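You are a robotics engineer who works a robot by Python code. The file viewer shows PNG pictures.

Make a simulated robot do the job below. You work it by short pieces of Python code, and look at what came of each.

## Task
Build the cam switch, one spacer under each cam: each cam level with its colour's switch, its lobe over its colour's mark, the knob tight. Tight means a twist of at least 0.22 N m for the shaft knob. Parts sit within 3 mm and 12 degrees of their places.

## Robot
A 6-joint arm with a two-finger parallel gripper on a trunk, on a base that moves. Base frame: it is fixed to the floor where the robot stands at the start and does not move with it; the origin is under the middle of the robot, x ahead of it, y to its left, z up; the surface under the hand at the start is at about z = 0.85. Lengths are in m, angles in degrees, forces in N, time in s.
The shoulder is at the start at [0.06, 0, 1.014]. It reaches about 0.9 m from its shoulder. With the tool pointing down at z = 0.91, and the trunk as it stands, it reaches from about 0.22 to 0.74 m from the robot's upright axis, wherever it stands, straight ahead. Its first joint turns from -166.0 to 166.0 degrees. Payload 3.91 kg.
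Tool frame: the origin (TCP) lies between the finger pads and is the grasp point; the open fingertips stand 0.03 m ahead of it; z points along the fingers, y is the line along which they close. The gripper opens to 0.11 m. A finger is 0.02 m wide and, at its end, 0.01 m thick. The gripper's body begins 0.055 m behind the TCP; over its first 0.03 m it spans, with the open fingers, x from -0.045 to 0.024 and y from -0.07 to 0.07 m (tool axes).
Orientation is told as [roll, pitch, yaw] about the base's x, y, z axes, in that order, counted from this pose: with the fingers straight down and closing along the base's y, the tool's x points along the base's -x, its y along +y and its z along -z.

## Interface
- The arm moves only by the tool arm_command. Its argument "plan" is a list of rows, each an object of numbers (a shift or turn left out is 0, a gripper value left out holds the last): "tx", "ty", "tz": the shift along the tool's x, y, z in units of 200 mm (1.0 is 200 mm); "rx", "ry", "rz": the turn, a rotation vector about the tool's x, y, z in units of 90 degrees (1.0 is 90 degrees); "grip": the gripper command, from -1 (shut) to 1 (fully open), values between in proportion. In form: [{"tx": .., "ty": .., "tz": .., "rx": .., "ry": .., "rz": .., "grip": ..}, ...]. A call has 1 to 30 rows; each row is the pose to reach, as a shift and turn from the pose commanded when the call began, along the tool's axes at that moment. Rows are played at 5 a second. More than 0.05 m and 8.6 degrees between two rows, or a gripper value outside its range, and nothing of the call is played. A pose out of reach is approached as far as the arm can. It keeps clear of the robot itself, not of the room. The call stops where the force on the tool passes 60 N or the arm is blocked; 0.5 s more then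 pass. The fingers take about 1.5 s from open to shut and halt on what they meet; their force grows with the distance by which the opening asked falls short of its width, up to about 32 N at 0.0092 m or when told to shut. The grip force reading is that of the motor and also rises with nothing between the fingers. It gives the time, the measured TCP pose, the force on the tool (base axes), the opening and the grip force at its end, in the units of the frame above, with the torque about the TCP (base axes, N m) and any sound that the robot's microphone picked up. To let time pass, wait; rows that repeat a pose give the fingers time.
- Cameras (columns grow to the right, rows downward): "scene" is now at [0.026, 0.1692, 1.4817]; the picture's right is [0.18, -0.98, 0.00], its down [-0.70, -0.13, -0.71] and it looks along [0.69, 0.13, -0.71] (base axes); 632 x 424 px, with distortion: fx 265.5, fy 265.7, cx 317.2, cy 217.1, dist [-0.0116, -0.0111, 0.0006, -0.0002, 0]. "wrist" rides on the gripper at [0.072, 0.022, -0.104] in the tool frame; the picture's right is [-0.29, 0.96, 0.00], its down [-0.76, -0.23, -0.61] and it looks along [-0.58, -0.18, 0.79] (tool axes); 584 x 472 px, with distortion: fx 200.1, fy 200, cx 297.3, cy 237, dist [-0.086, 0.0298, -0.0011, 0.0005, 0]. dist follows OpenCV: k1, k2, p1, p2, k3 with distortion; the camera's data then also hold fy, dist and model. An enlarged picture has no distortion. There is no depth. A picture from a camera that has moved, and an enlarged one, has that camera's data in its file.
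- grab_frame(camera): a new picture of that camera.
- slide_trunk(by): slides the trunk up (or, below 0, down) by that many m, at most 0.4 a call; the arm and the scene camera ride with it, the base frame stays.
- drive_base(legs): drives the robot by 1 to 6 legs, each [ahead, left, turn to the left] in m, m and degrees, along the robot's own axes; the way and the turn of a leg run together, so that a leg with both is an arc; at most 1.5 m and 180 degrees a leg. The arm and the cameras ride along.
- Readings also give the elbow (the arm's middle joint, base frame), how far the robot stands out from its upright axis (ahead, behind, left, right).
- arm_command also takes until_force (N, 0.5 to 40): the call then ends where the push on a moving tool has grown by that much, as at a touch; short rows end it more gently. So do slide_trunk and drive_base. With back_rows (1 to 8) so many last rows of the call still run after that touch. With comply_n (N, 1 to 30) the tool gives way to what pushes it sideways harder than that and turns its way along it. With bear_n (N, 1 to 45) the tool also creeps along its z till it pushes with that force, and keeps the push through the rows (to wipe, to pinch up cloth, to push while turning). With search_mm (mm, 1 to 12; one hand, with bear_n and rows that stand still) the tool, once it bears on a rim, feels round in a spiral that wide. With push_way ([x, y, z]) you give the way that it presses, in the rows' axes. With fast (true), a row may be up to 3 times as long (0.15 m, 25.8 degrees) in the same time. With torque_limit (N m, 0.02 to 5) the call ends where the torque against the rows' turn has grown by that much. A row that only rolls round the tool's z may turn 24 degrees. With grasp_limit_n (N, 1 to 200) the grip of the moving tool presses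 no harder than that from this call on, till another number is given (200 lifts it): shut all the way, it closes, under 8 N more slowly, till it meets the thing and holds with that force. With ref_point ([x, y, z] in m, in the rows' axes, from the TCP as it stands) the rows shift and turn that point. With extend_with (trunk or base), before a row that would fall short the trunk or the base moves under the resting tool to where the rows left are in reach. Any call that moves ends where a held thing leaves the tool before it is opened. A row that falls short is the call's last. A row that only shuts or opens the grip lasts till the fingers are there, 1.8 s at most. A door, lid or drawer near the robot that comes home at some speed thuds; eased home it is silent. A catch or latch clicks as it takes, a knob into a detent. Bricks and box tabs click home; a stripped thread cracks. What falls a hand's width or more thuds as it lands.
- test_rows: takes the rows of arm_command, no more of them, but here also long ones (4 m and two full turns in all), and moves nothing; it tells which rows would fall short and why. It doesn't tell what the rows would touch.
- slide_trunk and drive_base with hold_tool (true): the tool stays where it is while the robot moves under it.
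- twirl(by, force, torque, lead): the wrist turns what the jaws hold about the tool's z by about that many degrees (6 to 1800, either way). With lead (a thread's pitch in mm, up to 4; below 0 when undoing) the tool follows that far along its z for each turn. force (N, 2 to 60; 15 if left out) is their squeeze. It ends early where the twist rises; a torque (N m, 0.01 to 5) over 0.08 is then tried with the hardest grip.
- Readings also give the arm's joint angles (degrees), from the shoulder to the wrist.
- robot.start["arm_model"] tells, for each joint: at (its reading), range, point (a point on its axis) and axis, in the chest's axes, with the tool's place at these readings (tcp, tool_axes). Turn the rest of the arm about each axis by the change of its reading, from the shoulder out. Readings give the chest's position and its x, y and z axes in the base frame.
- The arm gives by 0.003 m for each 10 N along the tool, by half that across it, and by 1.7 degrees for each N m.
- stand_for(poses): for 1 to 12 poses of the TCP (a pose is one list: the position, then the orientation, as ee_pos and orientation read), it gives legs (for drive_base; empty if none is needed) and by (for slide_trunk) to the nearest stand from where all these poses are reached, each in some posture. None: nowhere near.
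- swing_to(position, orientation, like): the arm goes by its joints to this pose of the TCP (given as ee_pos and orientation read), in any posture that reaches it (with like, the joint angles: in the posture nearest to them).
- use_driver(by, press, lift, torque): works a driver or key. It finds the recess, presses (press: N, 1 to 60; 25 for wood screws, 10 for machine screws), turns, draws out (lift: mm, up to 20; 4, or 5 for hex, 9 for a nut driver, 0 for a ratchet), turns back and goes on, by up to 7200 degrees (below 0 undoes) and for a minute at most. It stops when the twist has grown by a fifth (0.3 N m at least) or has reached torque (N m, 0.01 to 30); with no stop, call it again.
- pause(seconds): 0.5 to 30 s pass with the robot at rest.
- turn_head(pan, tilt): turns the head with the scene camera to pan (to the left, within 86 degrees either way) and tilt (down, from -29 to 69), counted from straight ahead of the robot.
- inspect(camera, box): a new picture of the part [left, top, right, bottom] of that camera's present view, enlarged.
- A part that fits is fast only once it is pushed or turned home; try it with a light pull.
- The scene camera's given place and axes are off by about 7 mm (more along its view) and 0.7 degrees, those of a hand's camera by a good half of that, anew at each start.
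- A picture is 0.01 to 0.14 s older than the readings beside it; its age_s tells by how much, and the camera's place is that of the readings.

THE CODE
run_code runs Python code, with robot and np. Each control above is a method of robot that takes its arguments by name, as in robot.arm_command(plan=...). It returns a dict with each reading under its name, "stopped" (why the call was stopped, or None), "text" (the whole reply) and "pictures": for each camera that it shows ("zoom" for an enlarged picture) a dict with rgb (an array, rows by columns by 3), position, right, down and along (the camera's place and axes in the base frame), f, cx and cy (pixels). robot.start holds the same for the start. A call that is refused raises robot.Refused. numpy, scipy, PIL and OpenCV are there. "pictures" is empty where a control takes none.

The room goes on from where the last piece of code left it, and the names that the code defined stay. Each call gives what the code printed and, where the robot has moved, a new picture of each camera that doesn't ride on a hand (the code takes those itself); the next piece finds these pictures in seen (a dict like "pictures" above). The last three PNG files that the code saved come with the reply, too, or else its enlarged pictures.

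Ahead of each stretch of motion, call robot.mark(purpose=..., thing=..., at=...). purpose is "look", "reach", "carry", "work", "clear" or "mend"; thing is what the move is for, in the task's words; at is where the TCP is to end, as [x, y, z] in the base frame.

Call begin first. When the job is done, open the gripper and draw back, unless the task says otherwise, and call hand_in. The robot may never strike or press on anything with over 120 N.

Request:
begin()

```text
The code runs in /workdir/runs/start0.
time_s: 0.0
ee_pos: [0.4031, -0.0679, 1.2008]
orientation: [0.0, 0.0, 0.0]
contact_force: [-0.6, 0.1, -0.1]
torque: [0.0, 0.0, -0.04]
grip_width: 0.1101
gripper_force: 0.1
joint angles: [11.3, 6.8, 0.0, 73.6, 0.0, 99.6, -11.3]
elbow: [0.0711, -0.0051, 1.3762]
trunk travel left (down, up): [-0.454, 0.136]
robot x, y, heading: [-0.0028, 0.0018, 0.0]
stands out: [0.449, 0.296, 0.296, 0.296]
chest position: [-0.0004, 0.0008, 1.0139]
chest axes: [[1.0, 0.0, -0.0003], [0.0, 1.0, -0.0003], [0.0003, 0.0003, 1.0]]
head pan, tilt: [10.5, 45.1]
at 0 s; pictures: scene
```

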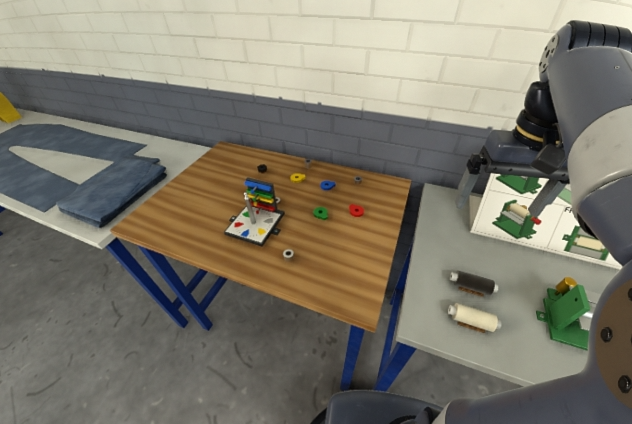

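```python
print(robot.start.keys())
for k,v in robot.start.items():
    if k not in('pictures','text'): print(k,v)
p=robot.start['pictures']['scene']
print({k:v for k,v in p.items() if k!='rgb'})
r=robot.inspect(camera='scene',box=[205,140,385,275])
print({k:v for k,v in r['pictures']['zoom'].items() if k!='rgb'}, r['pictures']['zoom']['rgb'].shape)
r=robot.inspect(camera='scene',box=[210,170,300,250])
r=robot.grab_frame(camera='wrist')
from PIL import Image
print(r['pictures'].keys())
```

```text
dict_keys(['stopped', 'text', 'time_s', 'ee_pos', 'orientation', 'contact_force', 'torque', 'grip_width', 'gripper_force', 'joint angles', 'elbow', 'trunk travel left (down, up)', 'robot x, y, heading', 'stands out', 'chest position', 'chest axes', 'head pan, tilt', 'pictures', 'arm_model'])
stopped None
time_s 0.0
ee_pos [0.4031, -0.0679, 1.2008]
orientation [0.0, 0.0, 0.0]
contact_force [-0.6, 0.1, -0.1]
torque [0.0, 0.0, -0.04]
grip_width 0.1101
gripper_force 0.1
joint angles [11.3, 6.8, 0.0, 73.6, 0.0, 99.6, -11.3]
elbow [0.0711, -0.0051, 1.3762]
trunk travel left (down, up) [-0.454, 0.136]
robot x, y, heading [-0.0028, 0.0018, 0.0]
stands out [0.449, 0.296, 0.296, 0.296]
chest position [-0.0004, 0.0008, 1.0139]
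chest axes [[1.0, 0.0, -0.0003], [0.0, 1.0, -0.0003], [0.0003, 0.0003, 1.0]]
head pan, tilt [10.5, 45.1]
arm_model {'at': [11.31, 6.82, 0.0, 73.62, 0.0, 99.57, -11.3], 'range': [[-164.0, 164.0], [-84.0, 118.0], [0.0, 0.0], [2.0, 152.0], [-164.0, 164.0], [-115.0, 115.0], [-172.0, 172.0]], 'point': [[0.0598, -0.0003, -0.1655], [0.0597, -0.0003, 0.0002], [0.0724, -0.0029, 0.1086], [0.0728, -0.0031, 0.3652], [0.1817, -0.0249, 0.3535], [0.4026, -0.0691, 0.3915], [0.4026, -0.069, 0.3215]], 'axis': [[0.0003, 0.0003, -1.0], [0.1961, 0.9806, 0.0004], [0.0, 0.0, 0.0], [0.1961, 0.9806, 0.0004], [0.9669, -0.1934, 0.1663], [0.1961, 0.9806, 0.0004], [0.0002, 0.0004, -1.0]], 'slides': [False, False, False, False, False, False, False], 'tcp': [0.4026, -0.069, 0.1865], 'tool_axes': [[-1.0, 0.0001, -0.0002], [0.0001, 1.0, 0.0004], [0.0002, 0.0004, -1.0]]}
{'position': array([0.026 , 0.1692, 1.4817]), 'right': array([ 1.823e-01, -9.832e-01,  3.000e-04]), 'down': array([-0.6968, -0.1294, -0.7055]), 'along': array([ 0.6937,  0.1284, -0.7087]), 'f': 265.5, 'cx': 317.2, 'cy': 217.1, 'fy': 265.7, 'dist': array([-0.0116, -0.0111,  0.0006, -0.0002,  0.    ]), 'model': 'radial', 'age_s': 0.04}
{'position': array([0.026 , 0.1692, 1.4817]), 'right': array([ 1.823e-01, -9.832e-01,  3.000e-04]), 'down': array([-0.6968, -0.1294, -0.7055]), 'along': array([ 0.6937,  0.1284, -0.7087]), 'f': 826.3, 'cx': 385.5, 'cy': 240.7, 'age_s': 0.04} (421, 632, 3)
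dict_keys(['wrist'])
at 0 s; pictures: 002_zoom.png, 003_zoom.png
```

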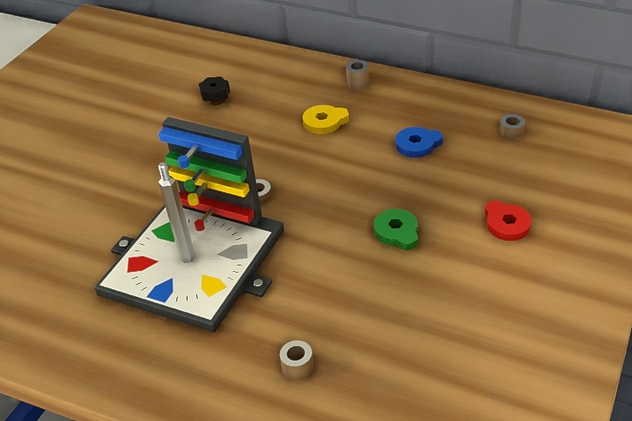

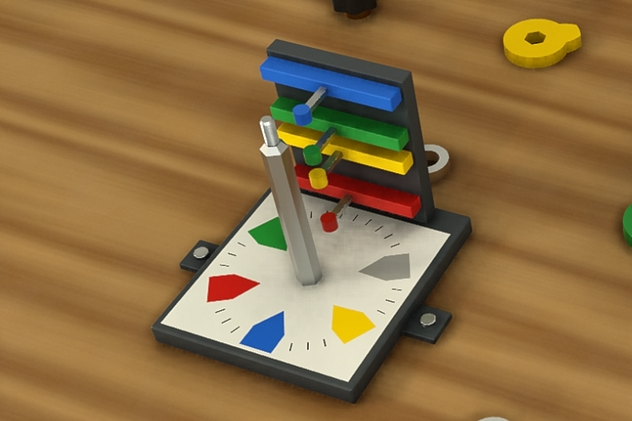

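```python
import cv2, pickle
from PIL import Image
Z={}
def zoom(name,cam,box,save=True):
    r=robot.inspect(camera=cam,box=box); p=r['pictures']['zoom']; Z[name]=p
    if save: Image.fromarray(p['rgb']).save(name+'.png')
    return p
def ray(p,u,v):
    if 'dist' in p:
        K=np.array([[p['f'],0,p['cx']],[0,p.get('fy',p['f']),p['cy']],[0,0,1]])
        x,y=cv2.undistortPointsIter(np.array([[[u,v]]],float),K,np.array(p['dist']),None,None,(3,100,1e-9))[0,0]
    else: x,y=(u-p['cx'])/p['f'],(v-p['cy'])/p['f']
    d=x*np.array(p['right'])+y*np.array(p['down'])+np.array(p['along'])
    return np.array(p['position']),d/np.linalg.norm(d)
def onz(p,u,v,z):
    o,d=ray(p,u,v); return o+d*(z-o[2])/d[2]
def proj(p,X):
    X=np.atleast_2d(X)-np.array(p['position'])
    c=np.stack([X@p['right'],X@p['down'],X@p['along']],1)
    if 'dist' in p:
        K=np.array([[p['f'],0,p['cx']],[0,p.get('fy',p['f']),p['cy']],[0,0,1]])
        return cv2.projectPoints(c,np.zeros(3),np.zeros(3),K,np.array(p['dist']))[0][:,0]
    return np.stack([c[:,0]/c[:,2]*p['f']+p['cx'],c[:,1]/c[:,2]*p['f']+p['cy']],1)
np.set_printoptions(precision=4,suppress=True,linewidth=150)
S0=robot.start['pictures']['scene']
W0=robot.grab_frame(camera='wrist')['pictures']['wrist']
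Image.fromarray(W0['rgb']).save('w0.png')
zoom('a_all','scene',[205,140,385,275],False)
zoom('a_sw','scene',[210,170,300,250],False)
Image.fromarray(S0['rgb']).resize((1264,848),Image.LANCZOS).save('s0.png')
for z in (0.85,0.8,0.75):
    print(z,[onz(S0,*uv,z)[:2] for uv in [(111,231),(377,329),(411,180),(219,142),(253,224),(289,256),(358,181),(307,165),(262,169)]])
print(onz(S0,397,338,.85),onz(S0,425,184,.85))
```

```text
0.85 [array([0.4612, 0.9259]), array([0.3026, 0.0761]), array([ 0.9126, -0.0397]), array([1.049 , 0.8273]), array([0.5747, 0.4845]), array([0.4712, 0.3356]), array([0.8678, 0.1638]), array([0.9382, 0.3814]), array([0.8765, 0.5569])]
0.8 [array([0.4957, 0.9858]), array([0.3245, 0.0687]), array([ 0.9827, -0.0562]), array([1.13  , 0.8794]), array([0.6181, 0.5095]), array([0.5065, 0.3488]), array([0.9344, 0.1634]), array([1.0104, 0.3982]), array([0.9438, 0.5876])]
0.75 [array([0.5301, 1.0457]), array([0.3464, 0.0613]), array([ 1.0529, -0.0728]), array([1.2109, 0.9315]), array([0.6615, 0.5344]), array([0.5417, 0.3619]), array([1.0011, 0.163 ]), array([1.0826, 0.415 ]), array([1.0111, 0.6182])]
[0.2898 0.0298 0.85  ] [ 0.8967 -0.0912  0.85  ]
at 0 s; pictures: w0.png, s0.png
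```

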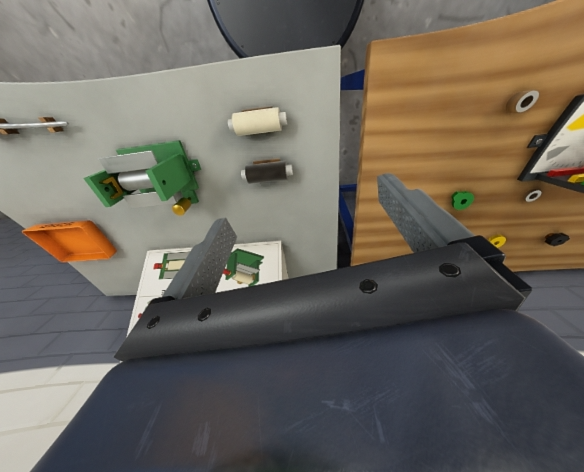

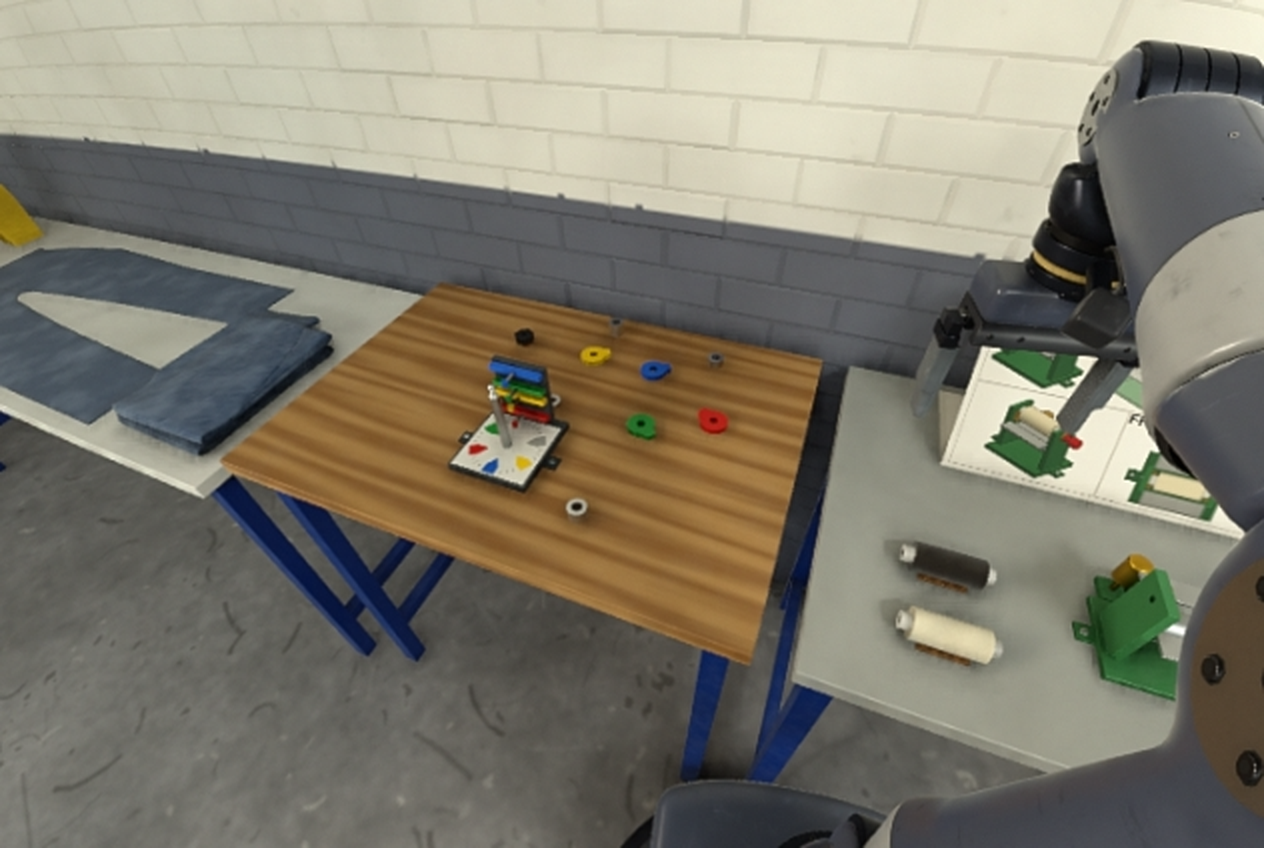

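```python
p=zoom('w_a','wrist',[430,70,584,270])
print({k:v for k,v in p.items() if k!='rgb'},p['rgb'].shape)
p=zoom('w_b','wrist',[180,0,420,120])
p=zoom('s_b','scene',[280,300,632,424])
def tri(obs):
    A=np.zeros((3,3));b=np.zeros(3);L=[]
    for p,u,v in obs:
        o,d=ray(p,u,v);M=np.eye(3)-np.outer(d,d);A+=M;b+=M@o;L.append((o,M))
    X=np.linalg.solve(A,b)
    return X,[round(float(np.linalg.norm(M@(X-o))),4) for o,M in L]
print(tri([(W0,371,41),(S0,376,329)]))
print(tri([(W0,340,45),(S0,397,339)]))
print(tri([(W0,463,201),(Z['a_all'],395,223)]))
print(tri([(W0,528,101),(Z['a_all'],296,352)]))
print(tri([(W0,558,239),(Z['a_all'],214,85)]))
```

```text
{'position': array([ 0.331 , -0.046 ,  1.3033]), 'right': array([ 0.2895,  0.9571, -0.002 ]), 'down': array([ 0.7606, -0.2288,  0.6077]), 'along': array([ 0.5812, -0.1774, -0.7942]), 'f': 446.9, 'cx': -109.5, 'cy': 395.5, 'age_s': 0.044} (475, 584, 3)
(array([0.2987, 0.0838, 0.8653]), [0.0044, 0.0044])
(array([0.288 , 0.0354, 0.8573]), [0.0052, 0.0052])
(array([0.6465, 0.2745, 0.8812]), [0.0037, 0.0037])
(array([0.4564, 0.3314, 0.8932]), [0.0051, 0.0051])
(array([0.8337, 0.5345, 0.8966]), [0.0046, 0.0046])
at 0 s; pictures: w_a.png, w_b.png, s_b.png
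```

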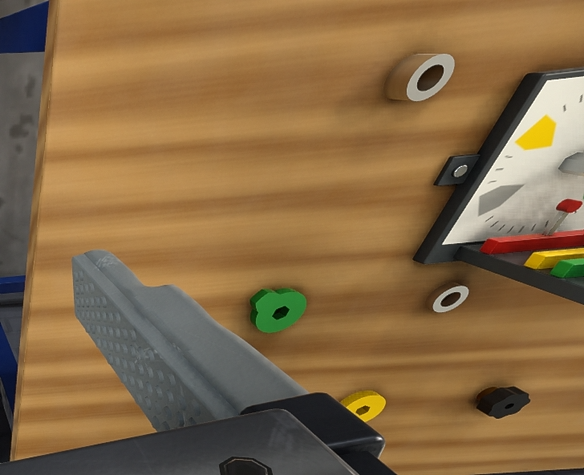

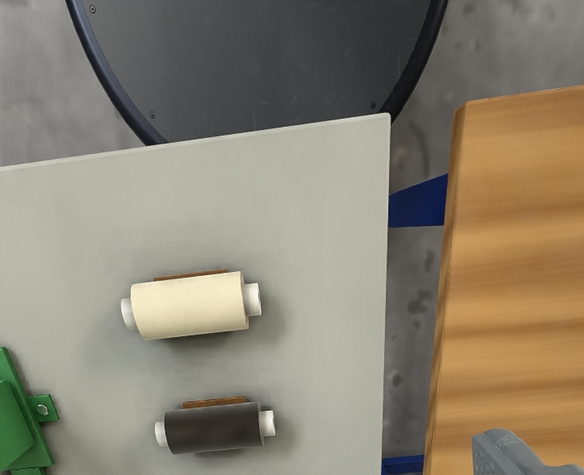

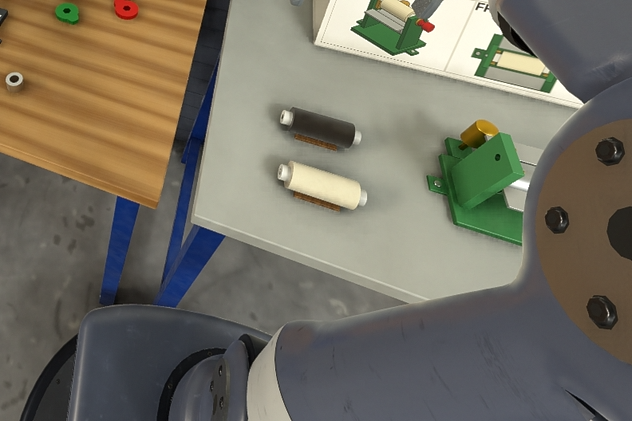

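```python
A=Z['a_all']; zt=0.868
P0={'knob':onz(A,214,86,zt+.022),'yellow':onz(A,323,117,zt+.01),'blue':onz(A,415,139,zt+.01),'green':onz(A,395,223,zt+.01),'red':onz(A,509,218,zt+.01),
'spA':onz(A,296,352,zt+.022),'spB':onz(A,260,186,zt+.012),'spC':onz(A,357,66,zt+.03),'spD':onz(A,513,120,zt+.018),'shaft':onz(A,186,259,zt+.012)}
for k,v in P0.items(): print(k,v)
c=[onz(S0,*uv,zt) for uv in [(111,231),(376,329),(411,180),(219,142)]]
print(np.array(c)); e=c[0]-c[1]; print(np.degrees(np.arctan2(e[1],e[0])), np.linalg.norm(e))
for z in (0.85,0.8,0.75,0.7): print(z,onz(Z['s_b'],95,308,z),onz(Z['s_b'],170,305,z),onz(Z['s_b'],270,335,z))
# legs
print('legs',onz(S0,345,390,0),onz(S0,207,329,0),onz(S0,183,327,0),onz(S0,380,391,0))
poses=[list(v[:2])+[0.9,0,0,-10] for k,v in P0.items()]+[list(P0['shaft'][:2])+[1.06,0,0,-10]]
print(robot.stand_for(poses=poses))
```

```text
knob [0.8328 0.5352 0.89  ]
yellow [0.811  0.3916 0.878 ]
blue [0.789  0.2752 0.878 ]
green [0.6446 0.2735 0.878 ]
red [0.6742 0.1561 0.878 ]
spA [0.453  0.3293 0.89  ]
spB [0.6732 0.4294 0.88  ]
spC [0.8968 0.3671 0.898 ]
spD [0.8361 0.1649 0.886 ]
shaft [0.5528 0.4706 0.88  ]
[[ 0.4488  0.9044  0.868 ]
 [ 0.2943  0.081   0.868 ]
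 [ 0.8873 -0.0337  0.868 ]
 [ 1.0199  0.8085  0.868 ]]
79.37056845315843 0.8377169179500835
0.85 [0.1582 0.1515 0.85  ] [0.1783 0.0605 0.85  ] [ 0.1691 -0.0567  0.85  ]
0.8 [0.1687 0.1501 0.8   ] [0.1904 0.0519 0.8   ] [ 0.1804 -0.0746  0.8   ]
0.75 [0.1792 0.1487 0.75  ] [0.2024 0.0433 0.75  ] [ 0.1917 -0.0925  0.75  ]
0.7 [0.1896 0.1473 0.7   ] [0.2145 0.0347 0.7   ] [ 0.2031 -0.1104  0.7   ]
legs [0.3509 0.0932 0.    ] [0.5011 0.8807 0.    ] [0.4859 1.0186 0.    ] [ 0.3767 -0.0724  0.    ]
{'stopped': None, 'text': 'legs: [[0.3, 0.525, 0.0]]\nby: -0.1', 'legs': [[0.3, 0.525, 0.0]], 'by': -0.1, 'pictures': {}}
at 0 s; pictures: scene
```

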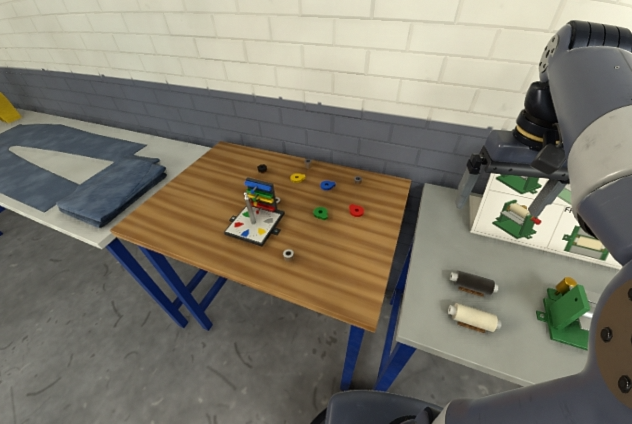

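```python
p=zoom('s_c','scene',[300,330,460,424])
p=zoom('s_d','scene',[100,210,240,340])
for u in range(0,584,73):
    print(u,onz(W0,u,0,0.8),onz(W0,u,0,0.7))
```

```text
0 [ 0.0953 -0.4824  0.8   ] [ 0.0485 -0.5691  0.7   ]
73 [ 0.1131 -0.3743  0.8   ] [ 0.0699 -0.4395  0.7   ]
146 [ 0.1388 -0.2587  0.8   ] [ 0.1006 -0.3009  0.7   ]
219 [ 0.1714 -0.1393  0.8   ] [ 0.1397 -0.1578  0.7   ]
292 [ 0.2072 -0.0194  0.8   ] [ 0.1826 -0.0141  0.7   ]
365 [0.2439 0.1001 0.8   ] [0.2266 0.1292 0.7   ]
438 [0.2826 0.2175 0.8   ] [0.273  0.2698 0.7   ]
511 [0.3247 0.3284 0.8   ] [0.3234 0.4028 0.7   ]
at 0 s; pictures: s_c.png, s_d.png
```

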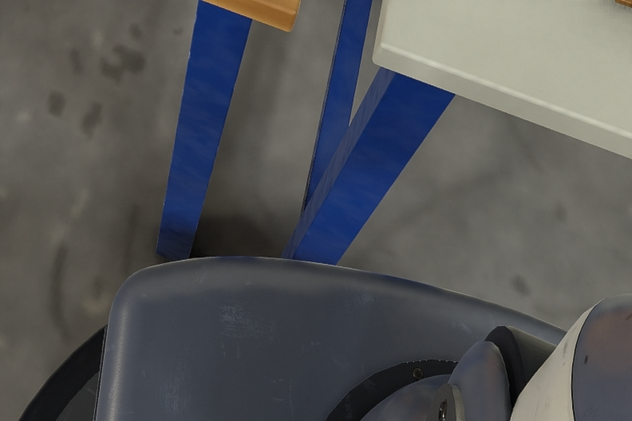

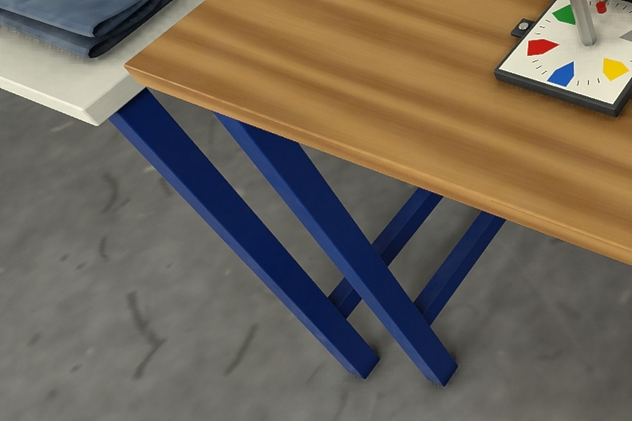

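```python
p=Z['s_c']
ring=[(326,419),(345,396),(375,375),(405,363),(440,360)]
edge=[(113,300),(135,272),(200,257),(290,259),(380,274),(470,297),(560,328)]
for z in (0.9,0.85,0.8,0.75,0.7,0.65):
    R=np.array([onz(p,*q,z)[:2] for q in ring]); E=np.array([onz(p,*q,z)[:2] for q in edge])
    print(z,np.linalg.norm(R-[0.0594,0.0005],axis=1)); print('   ',E.round(3).tolist())
```

```text
0.9 [0.081  0.0805 0.0794 0.0788 0.0778]
    [[0.131, 0.167], [0.144, 0.158], [0.156, 0.128], [0.163, 0.085], [0.164, 0.043], [0.163, 0.001], [0.158, -0.039]]
0.85 [0.0782 0.0797 0.0814 0.0836 0.0856]
    [[0.14, 0.166], [0.154, 0.157], [0.167, 0.124], [0.174, 0.078], [0.176, 0.032], [0.175, -0.013], [0.169, -0.057]]
0.8 [0.077  0.0808 0.0856 0.0906 0.0955]
    [[0.149, 0.166], [0.164, 0.156], [0.178, 0.121], [0.186, 0.071], [0.188, 0.021], [0.186, -0.028], [0.181, -0.075]]
0.75 [0.0773 0.0836 0.0916 0.0993 0.1069]
    [[0.158, 0.166], [0.174, 0.155], [0.189, 0.117], [0.198, 0.063], [0.2, 0.01], [0.198, -0.042], [0.192, -0.092]]
0.7 [0.0792 0.088  0.0991 0.1094 0.1194]
    [[0.167, 0.166], [0.184, 0.154], [0.2, 0.114], [0.21, 0.056], [0.212, -0.001], [0.21, -0.057], [0.203, -0.11]]
0.65 [0.0826 0.0938 0.1078 0.1205 0.1327]
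    [[0.176, 0.165], [0.194, 0.153], [0.211, 0.11], [0.221, 0.049], [0.224, -0.012], [0.222, -0.071], [0.215, -0.128]]
at 0 s; pictures: none, as the robot has not moved
```

```python
def zoom_at(name,cam,X,half=26,save=False,full=None):
    full=full or robot.grab_frame(camera=cam)['pictures'][cam]
    u,v=proj(full,np.array(X))[0]
    H,W=full['rgb'].shape[:2]; hw=half*W/H
    box=[max(0,u-hw),max(0,v-half),min(W,u+hw),min(H,v+half)]
    return zoom(name,cam,[int(round(b)) for b in box],save)
for k,v in P0.items():
    p=zoom_at('a_'+k,'scene',v+([0,0,.05] if k=='shaft' else [0,0,-.008]),half=36 if k=='shaft' else 14,full=S0); print(k,p['f'],p['rgb'].shape)
def sheet(names,fn,cols=3,crop=None):
    ims=[Z[n]['rgb'] for n in names]
    h=max(i.shape[0] for i in ims);w=max(i.shape[1] for i in ims)
    rows=(len(ims)+cols-1)//cols
    S=np.zeros((rows*h,cols*w,3),np.uint8)
    for j,i in enumerate(ims): S[(j//cols)*h:(j//cols)*h+i.shape[0],(j%cols)*w:(j%cols)*w+i.shape[1]]=i
    Image.fromarray(S).save(fn)
zoom_at('a_top','scene',P0['shaft']+[0.01,0,.10],half=18,full=S0)
zoom_at('a_bot','scene',P0['shaft']+[0.01,0,.03],half=18,full=S0)
sheet(['a_spA','a_spB','a_spC','a_spD'],'o1.png',2)
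sheet(['a_red','a_yellow','a_green','a_blue'],'o2.png',2)
sheet(['a_knob','a_shaft','a_top','a_bot'],'o3.png',2)
```

```text
knob 3653.4 (421, 632, 3)
yellow 3653.4 (421, 632, 3)
blue 3653.4 (421, 632, 3)
green 3653.4 (421, 632, 3)
red 3653.4 (421, 632, 3)
spA 3653.4 (421, 632, 3)
spB 3653.4 (421, 632, 3)
spC 3653.4 (421, 632, 3)
spD 3653.4 (421, 632, 3)
shaft 1551.6 (421, 632, 3)
at 0 s; pictures: o1.png, o2.png, o3.png
```

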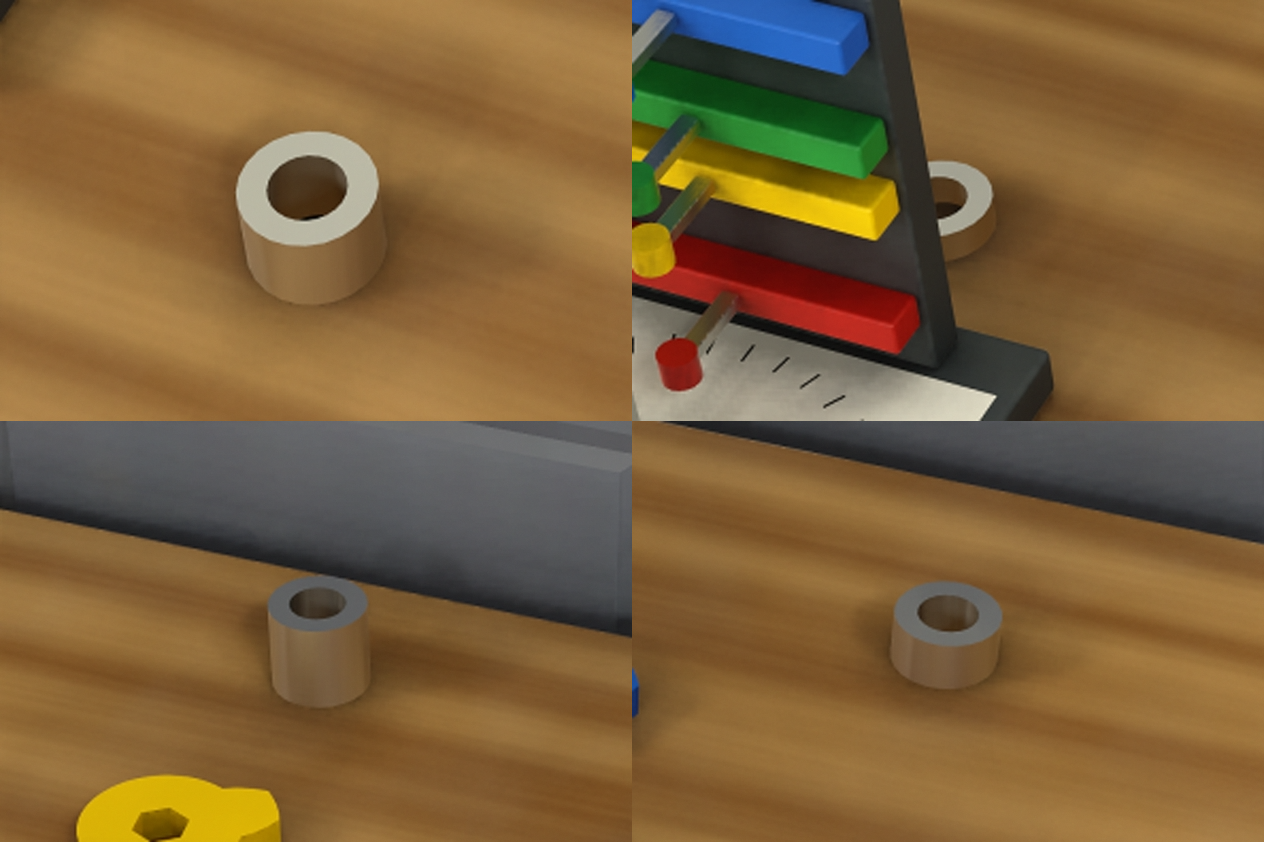

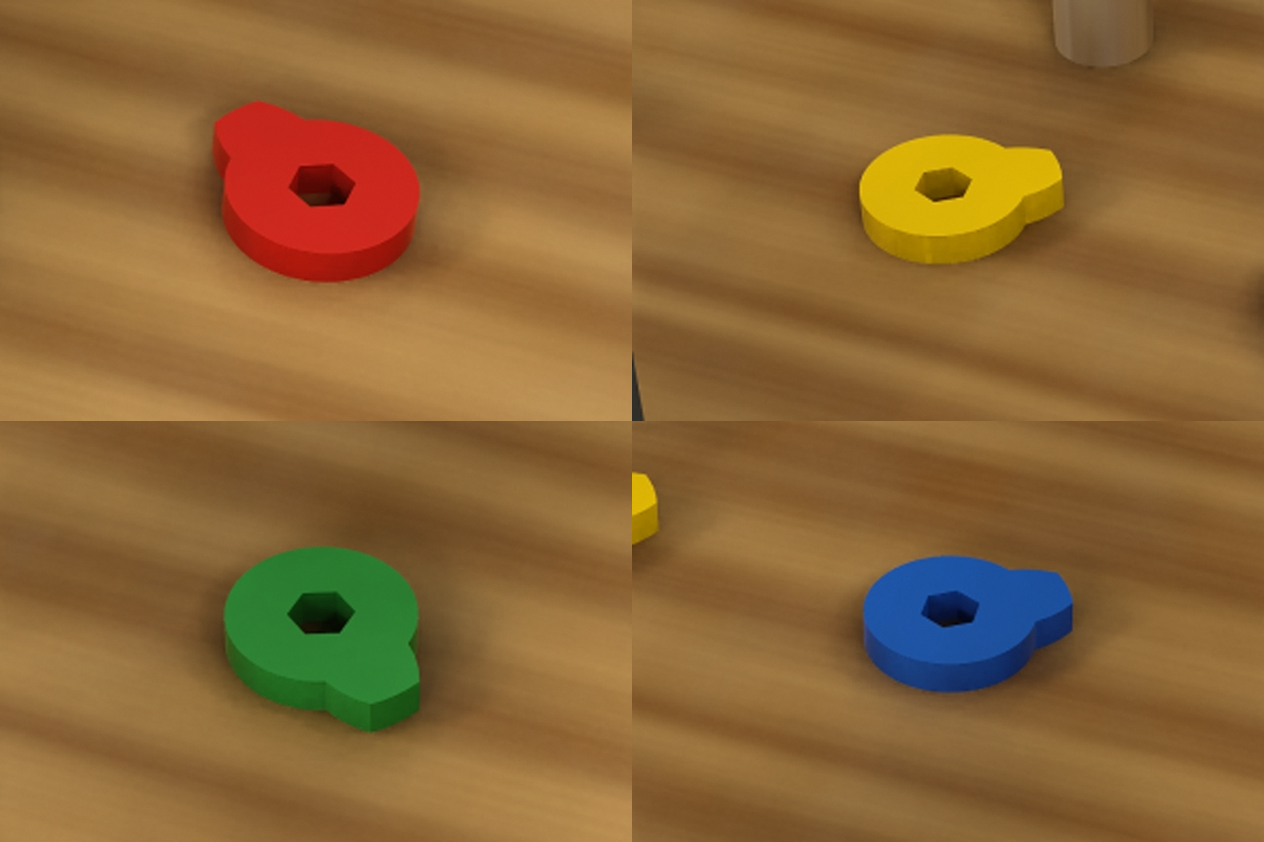

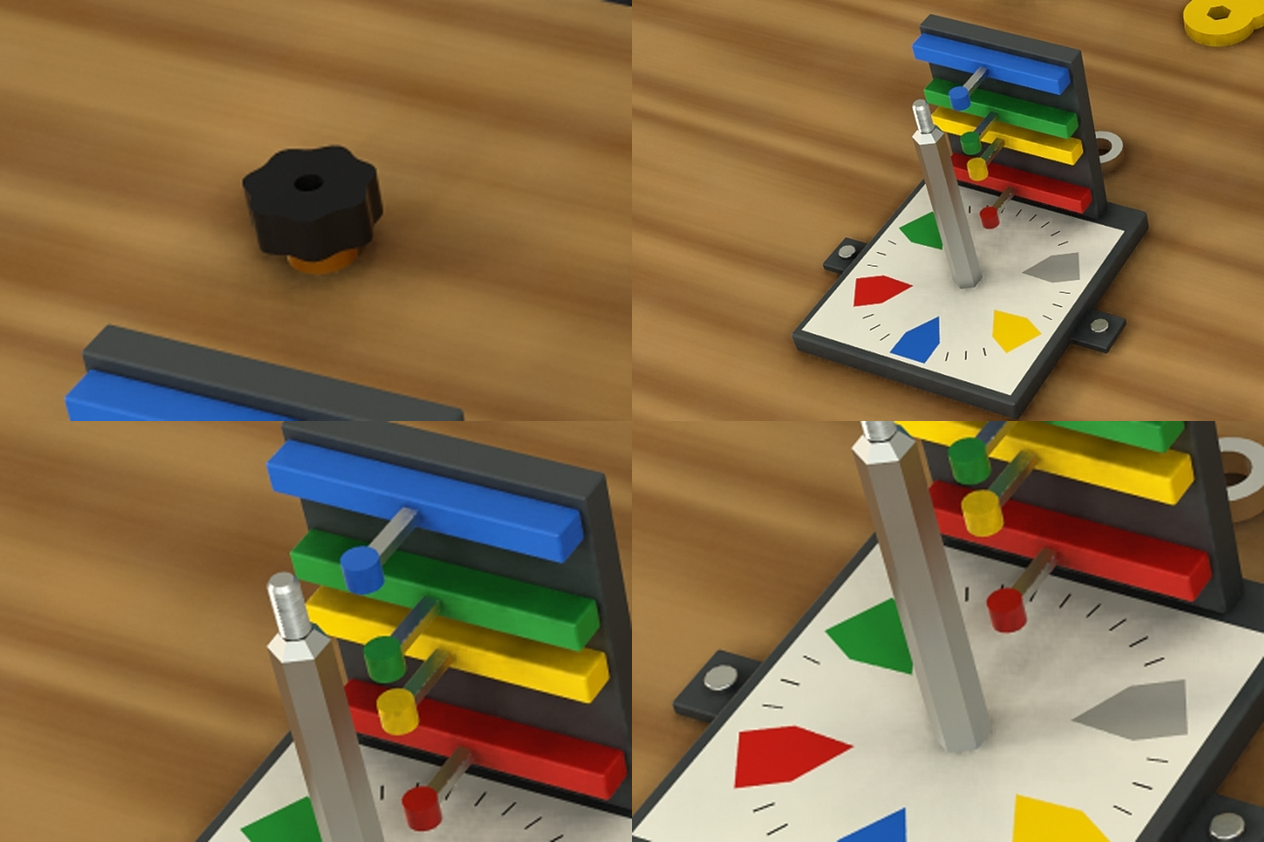

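```python
def show(r,keys=('stopped','time_s','ee_pos','orientation','contact_force','torque','grip_width','gripper_force','joint angles')):
    print({k:r.get(k) for k in keys})
th=np.radians(-10.6); nn=np.array([np.cos(th),np.sin(th)]); tt=np.array([-np.sin(th),np.cos(th)])
print([ (round(q[:2]@nn,4)) for q in c])
goal=0.075*nn+0.47*tt
robot.mark(purpose='reach',thing='cam switch parts on the wooden table',at=list(goal+0.406*nn-0.07*tt)+[1.2])
r=robot.drive_base(legs=[[0.029,0.299,-10.6],[0.076,0.169,0]])
print(r['text'])
```

```text
[np.float64(0.2748), np.float64(0.2744), np.float64(0.8784), np.float64(0.8537)]
time_s: 3.2
ee_pos: [0.545, 0.3057, 1.2001]
orientation: [0.0, 0.0, -10.8]
contact_force: [-0.7, -0.2, 0.2]
torque: [0.02, 0.0, -0.01]
grip_width: 0.1101
gripper_force: 0.0
joint angles: [11.3, 6.8, 0.0, 73.7, 0.0, 99.6, -11.3]
elbow: [0.2355, 0.4319, 1.383]
trunk travel left (down, up): [-0.454, 0.136]
robot x, y, heading: [0.1606, 0.4467, -10.8]
stands out: [0.449, 0.296, 0.296, 0.296]
chest position: [0.1622, 0.4483, 1.0138]
chest axes: [[0.9824, -0.1865, -0.0001], [0.1865, 0.9824, 0.0001], [0.0001, -0.0001, 1.0]]
head pan, tilt: [10.5, 45.1]
at 3 s; pictures: scene
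```

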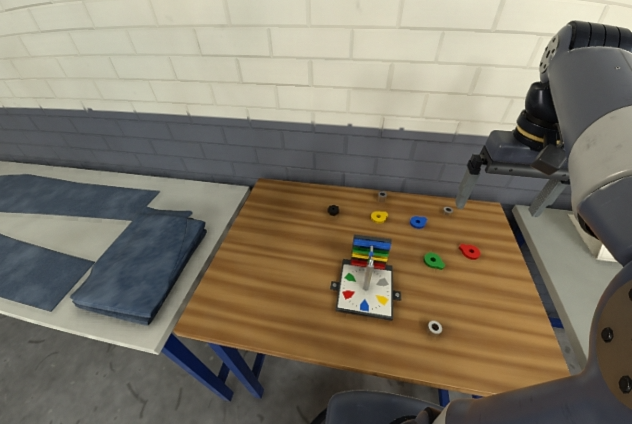

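```python
R1=r
S1=robot.grab_frame(camera='scene')['pictures']['scene']
g=robot.grab_frame(camera='wrist'); W1=g['pictures']['wrist']; print(g.keys())
print({k:v for k,v in S1.items() if k!='rgb'});print({k:v for k,v in W1.items() if k!='rgb'})
for k,v in P0.items():
    p=zoom_at('b_'+k,'scene',v+([0,0,.04] if k=='shaft' else [0,0,-.008]),half=46 if k=='shaft' else 14,full=S1)
zoom_at('b_top','scene',P0['shaft']+[0.02,0,.10],half=20,full=S1)
zoom_at('b_bot','scene',P0['shaft']+[0.0,0,.0],half=30,full=S1)
Z['W1']=W1
sheet(['b_spA','W1','b_spC','b_spD'],'o1.png',2)
sheet(['b_red','b_yellow','b_green','b_blue'],'o2.png',2)
sheet(['b_knob','b_shaft','b_top','b_bot'],'o3.png',2)
```

```text
dict_keys(['stopped', 'text', 'taken', 'pictures'])
{'position': array([0.2192, 0.6095, 1.4818]), 'right': array([-0.0043, -1.    , -0.0001]), 'down': array([-0.7085,  0.0031, -0.7057]), 'along': array([ 0.7057, -0.003 , -0.7085]), 'f': 265.5, 'cx': 317.2, 'cy': 217.1, 'fy': 265.7, 'dist': array([-0.0116, -0.0111,  0.0006, -0.0002,  0.    ]), 'model': 'radial', 'age_s': 0.027}
{'position': array([0.4794, 0.3409, 1.3041]), 'right': array([ 0.4645,  0.8856, -0.0004]), 'down': array([ 0.7044, -0.3691,  0.6062]), 'along': array([ 0.5367, -0.2819, -0.7953]), 'f': 200.1, 'cx': 297.3, 'cy': 237.0, 'fy': 200.0, 'dist': array([-0.086 ,  0.0298, -0.0011,  0.0005,  0.    ]), 'model': 'radial', 'age_s': 0.031}
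at 3 s; pictures: o1.png, o2.png, o3.png
```

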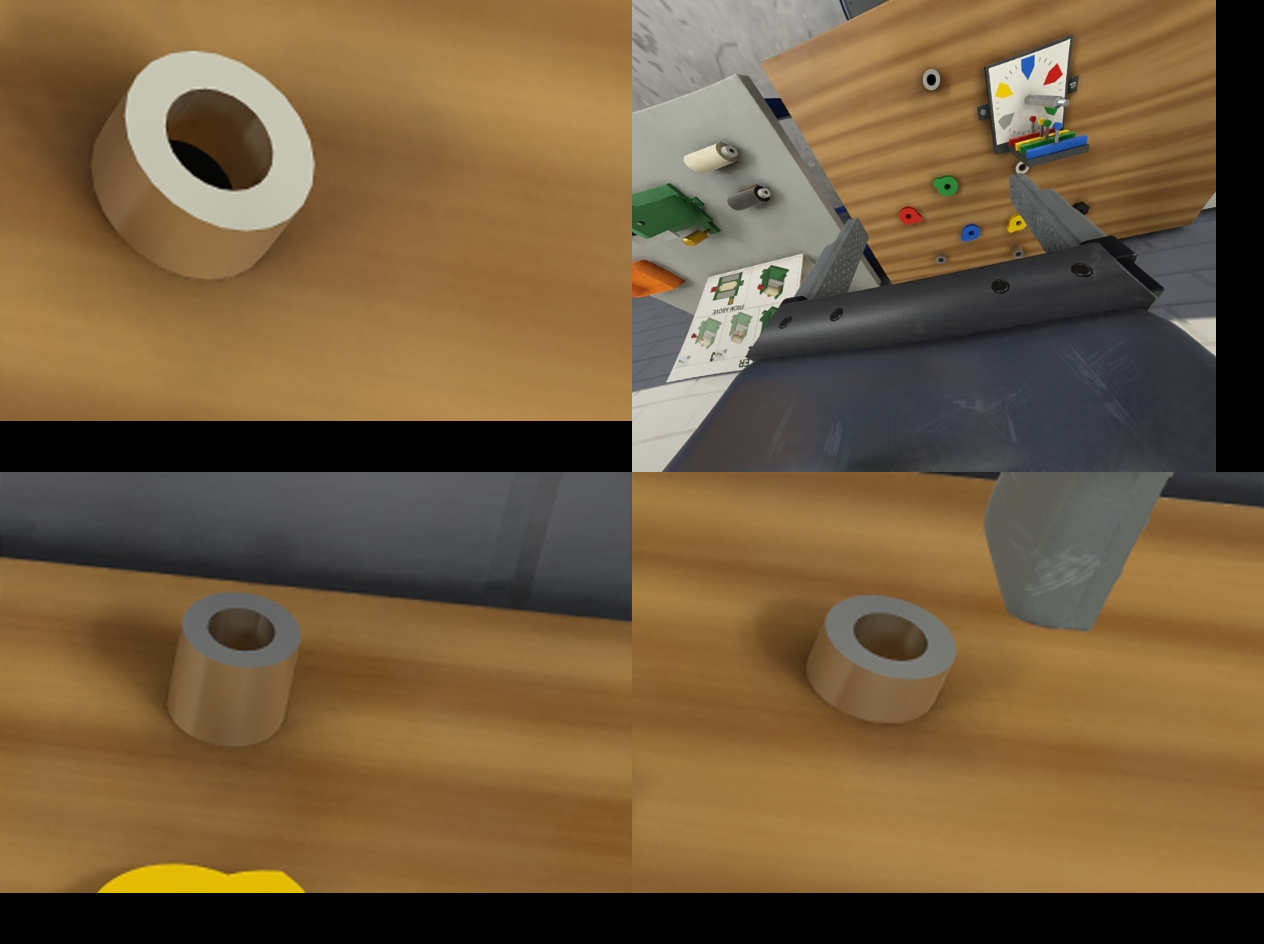

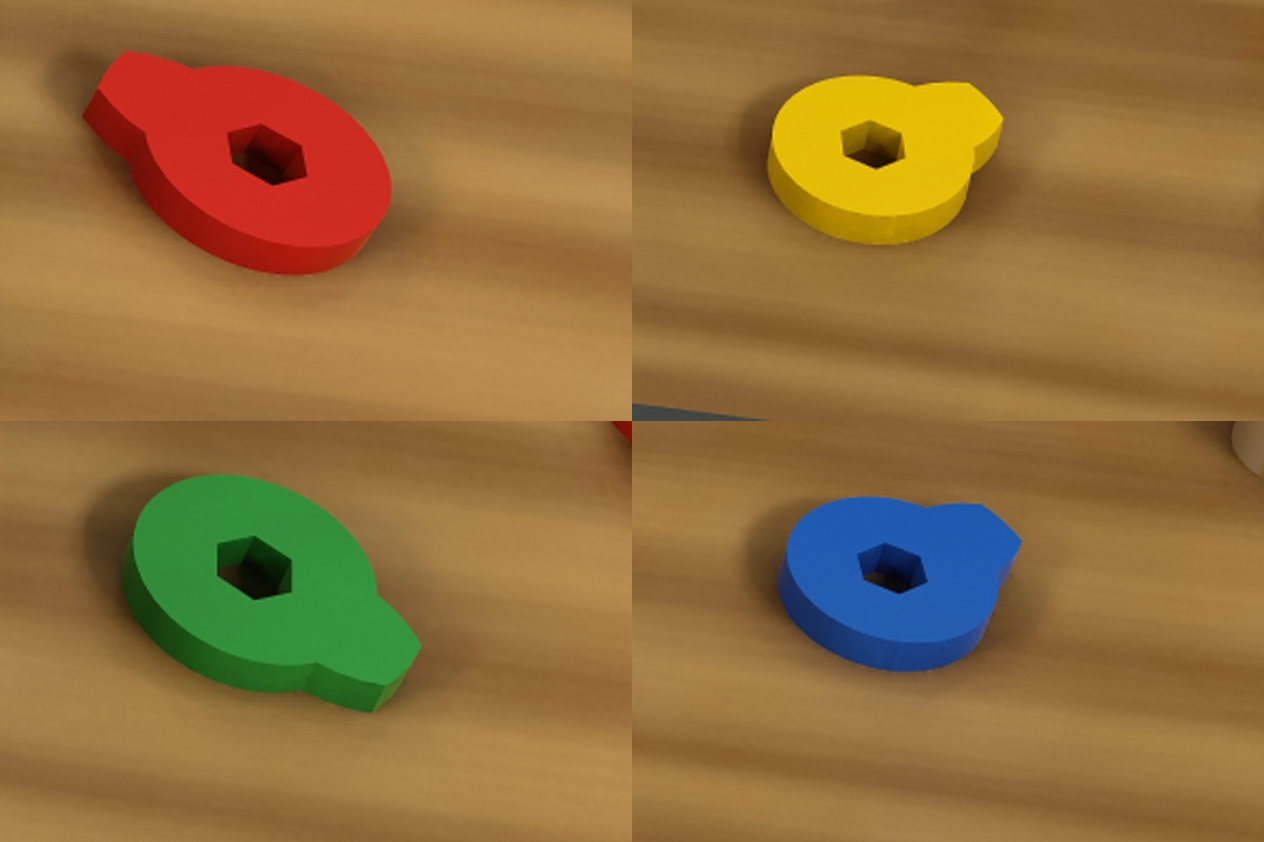

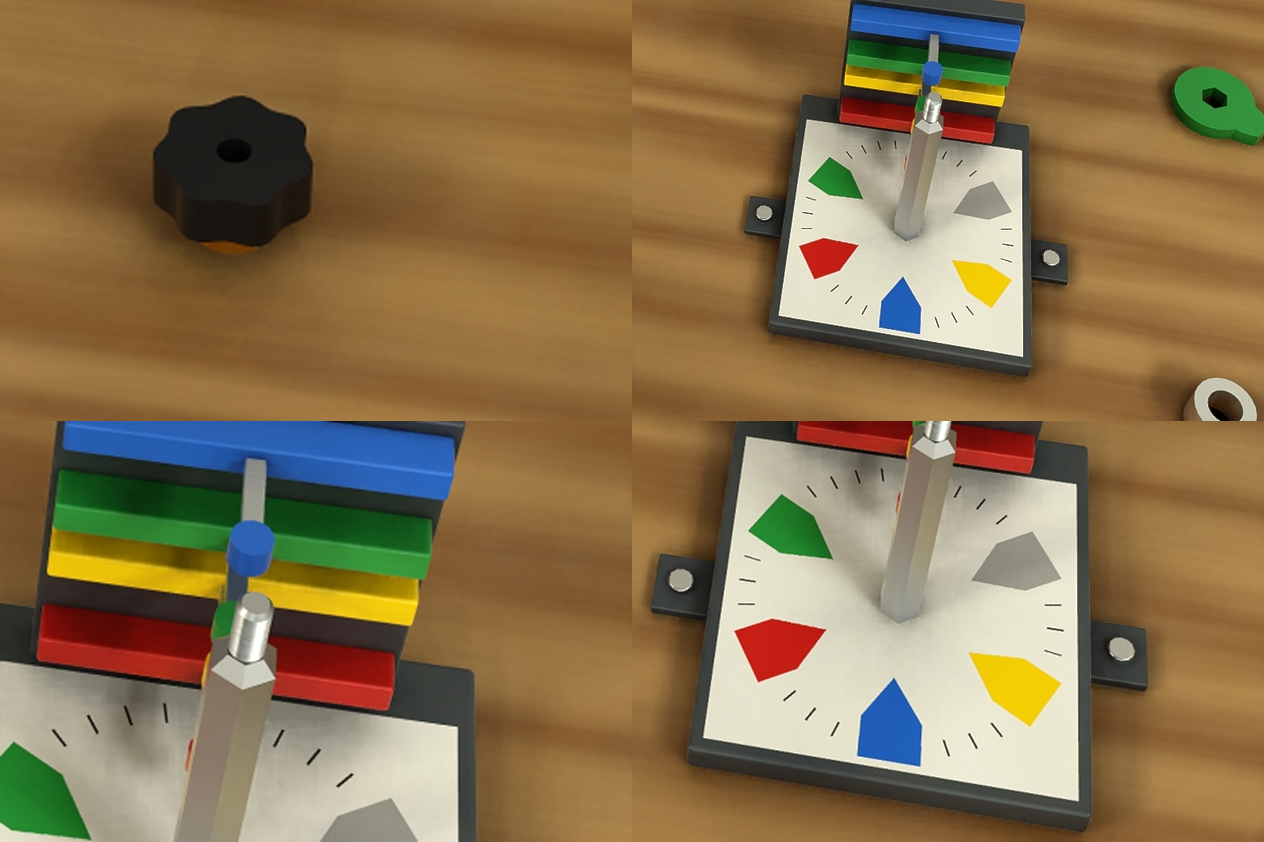

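```python
for k,v in P0.items():
    p=zoom_at('c_'+k,'wrist',v+([0.01,0,.04] if k=='shaft' else [0,0,-.008]),half=68 if k=='shaft' else 20,full=W1)
zoom_at('c_top','wrist',P0['shaft']+[0.03,0,.08],half=34,full=W1)
zoom_at('c_bot','wrist',P0['shaft']+[0.0,0,.0],half=50,full=W1)
print(Z['c_top']['rgb'].shape,Z['c_red']['rgb'].shape,Z['c_red']['f'])
sheet(['c_spA','c_spB','c_spC','c_spD'],'o1.png',2)
sheet(['c_red','c_yellow','c_green','c_blue'],'o2.png',2)
sheet(['c_knob','c_shaft','c_top','c_bot'],'o3.png',2)
```

```text
(475, 584, 3) (475, 584, 3) 2350.6
at 3 s; pictures: o1.png, o2.png, o3.png
```

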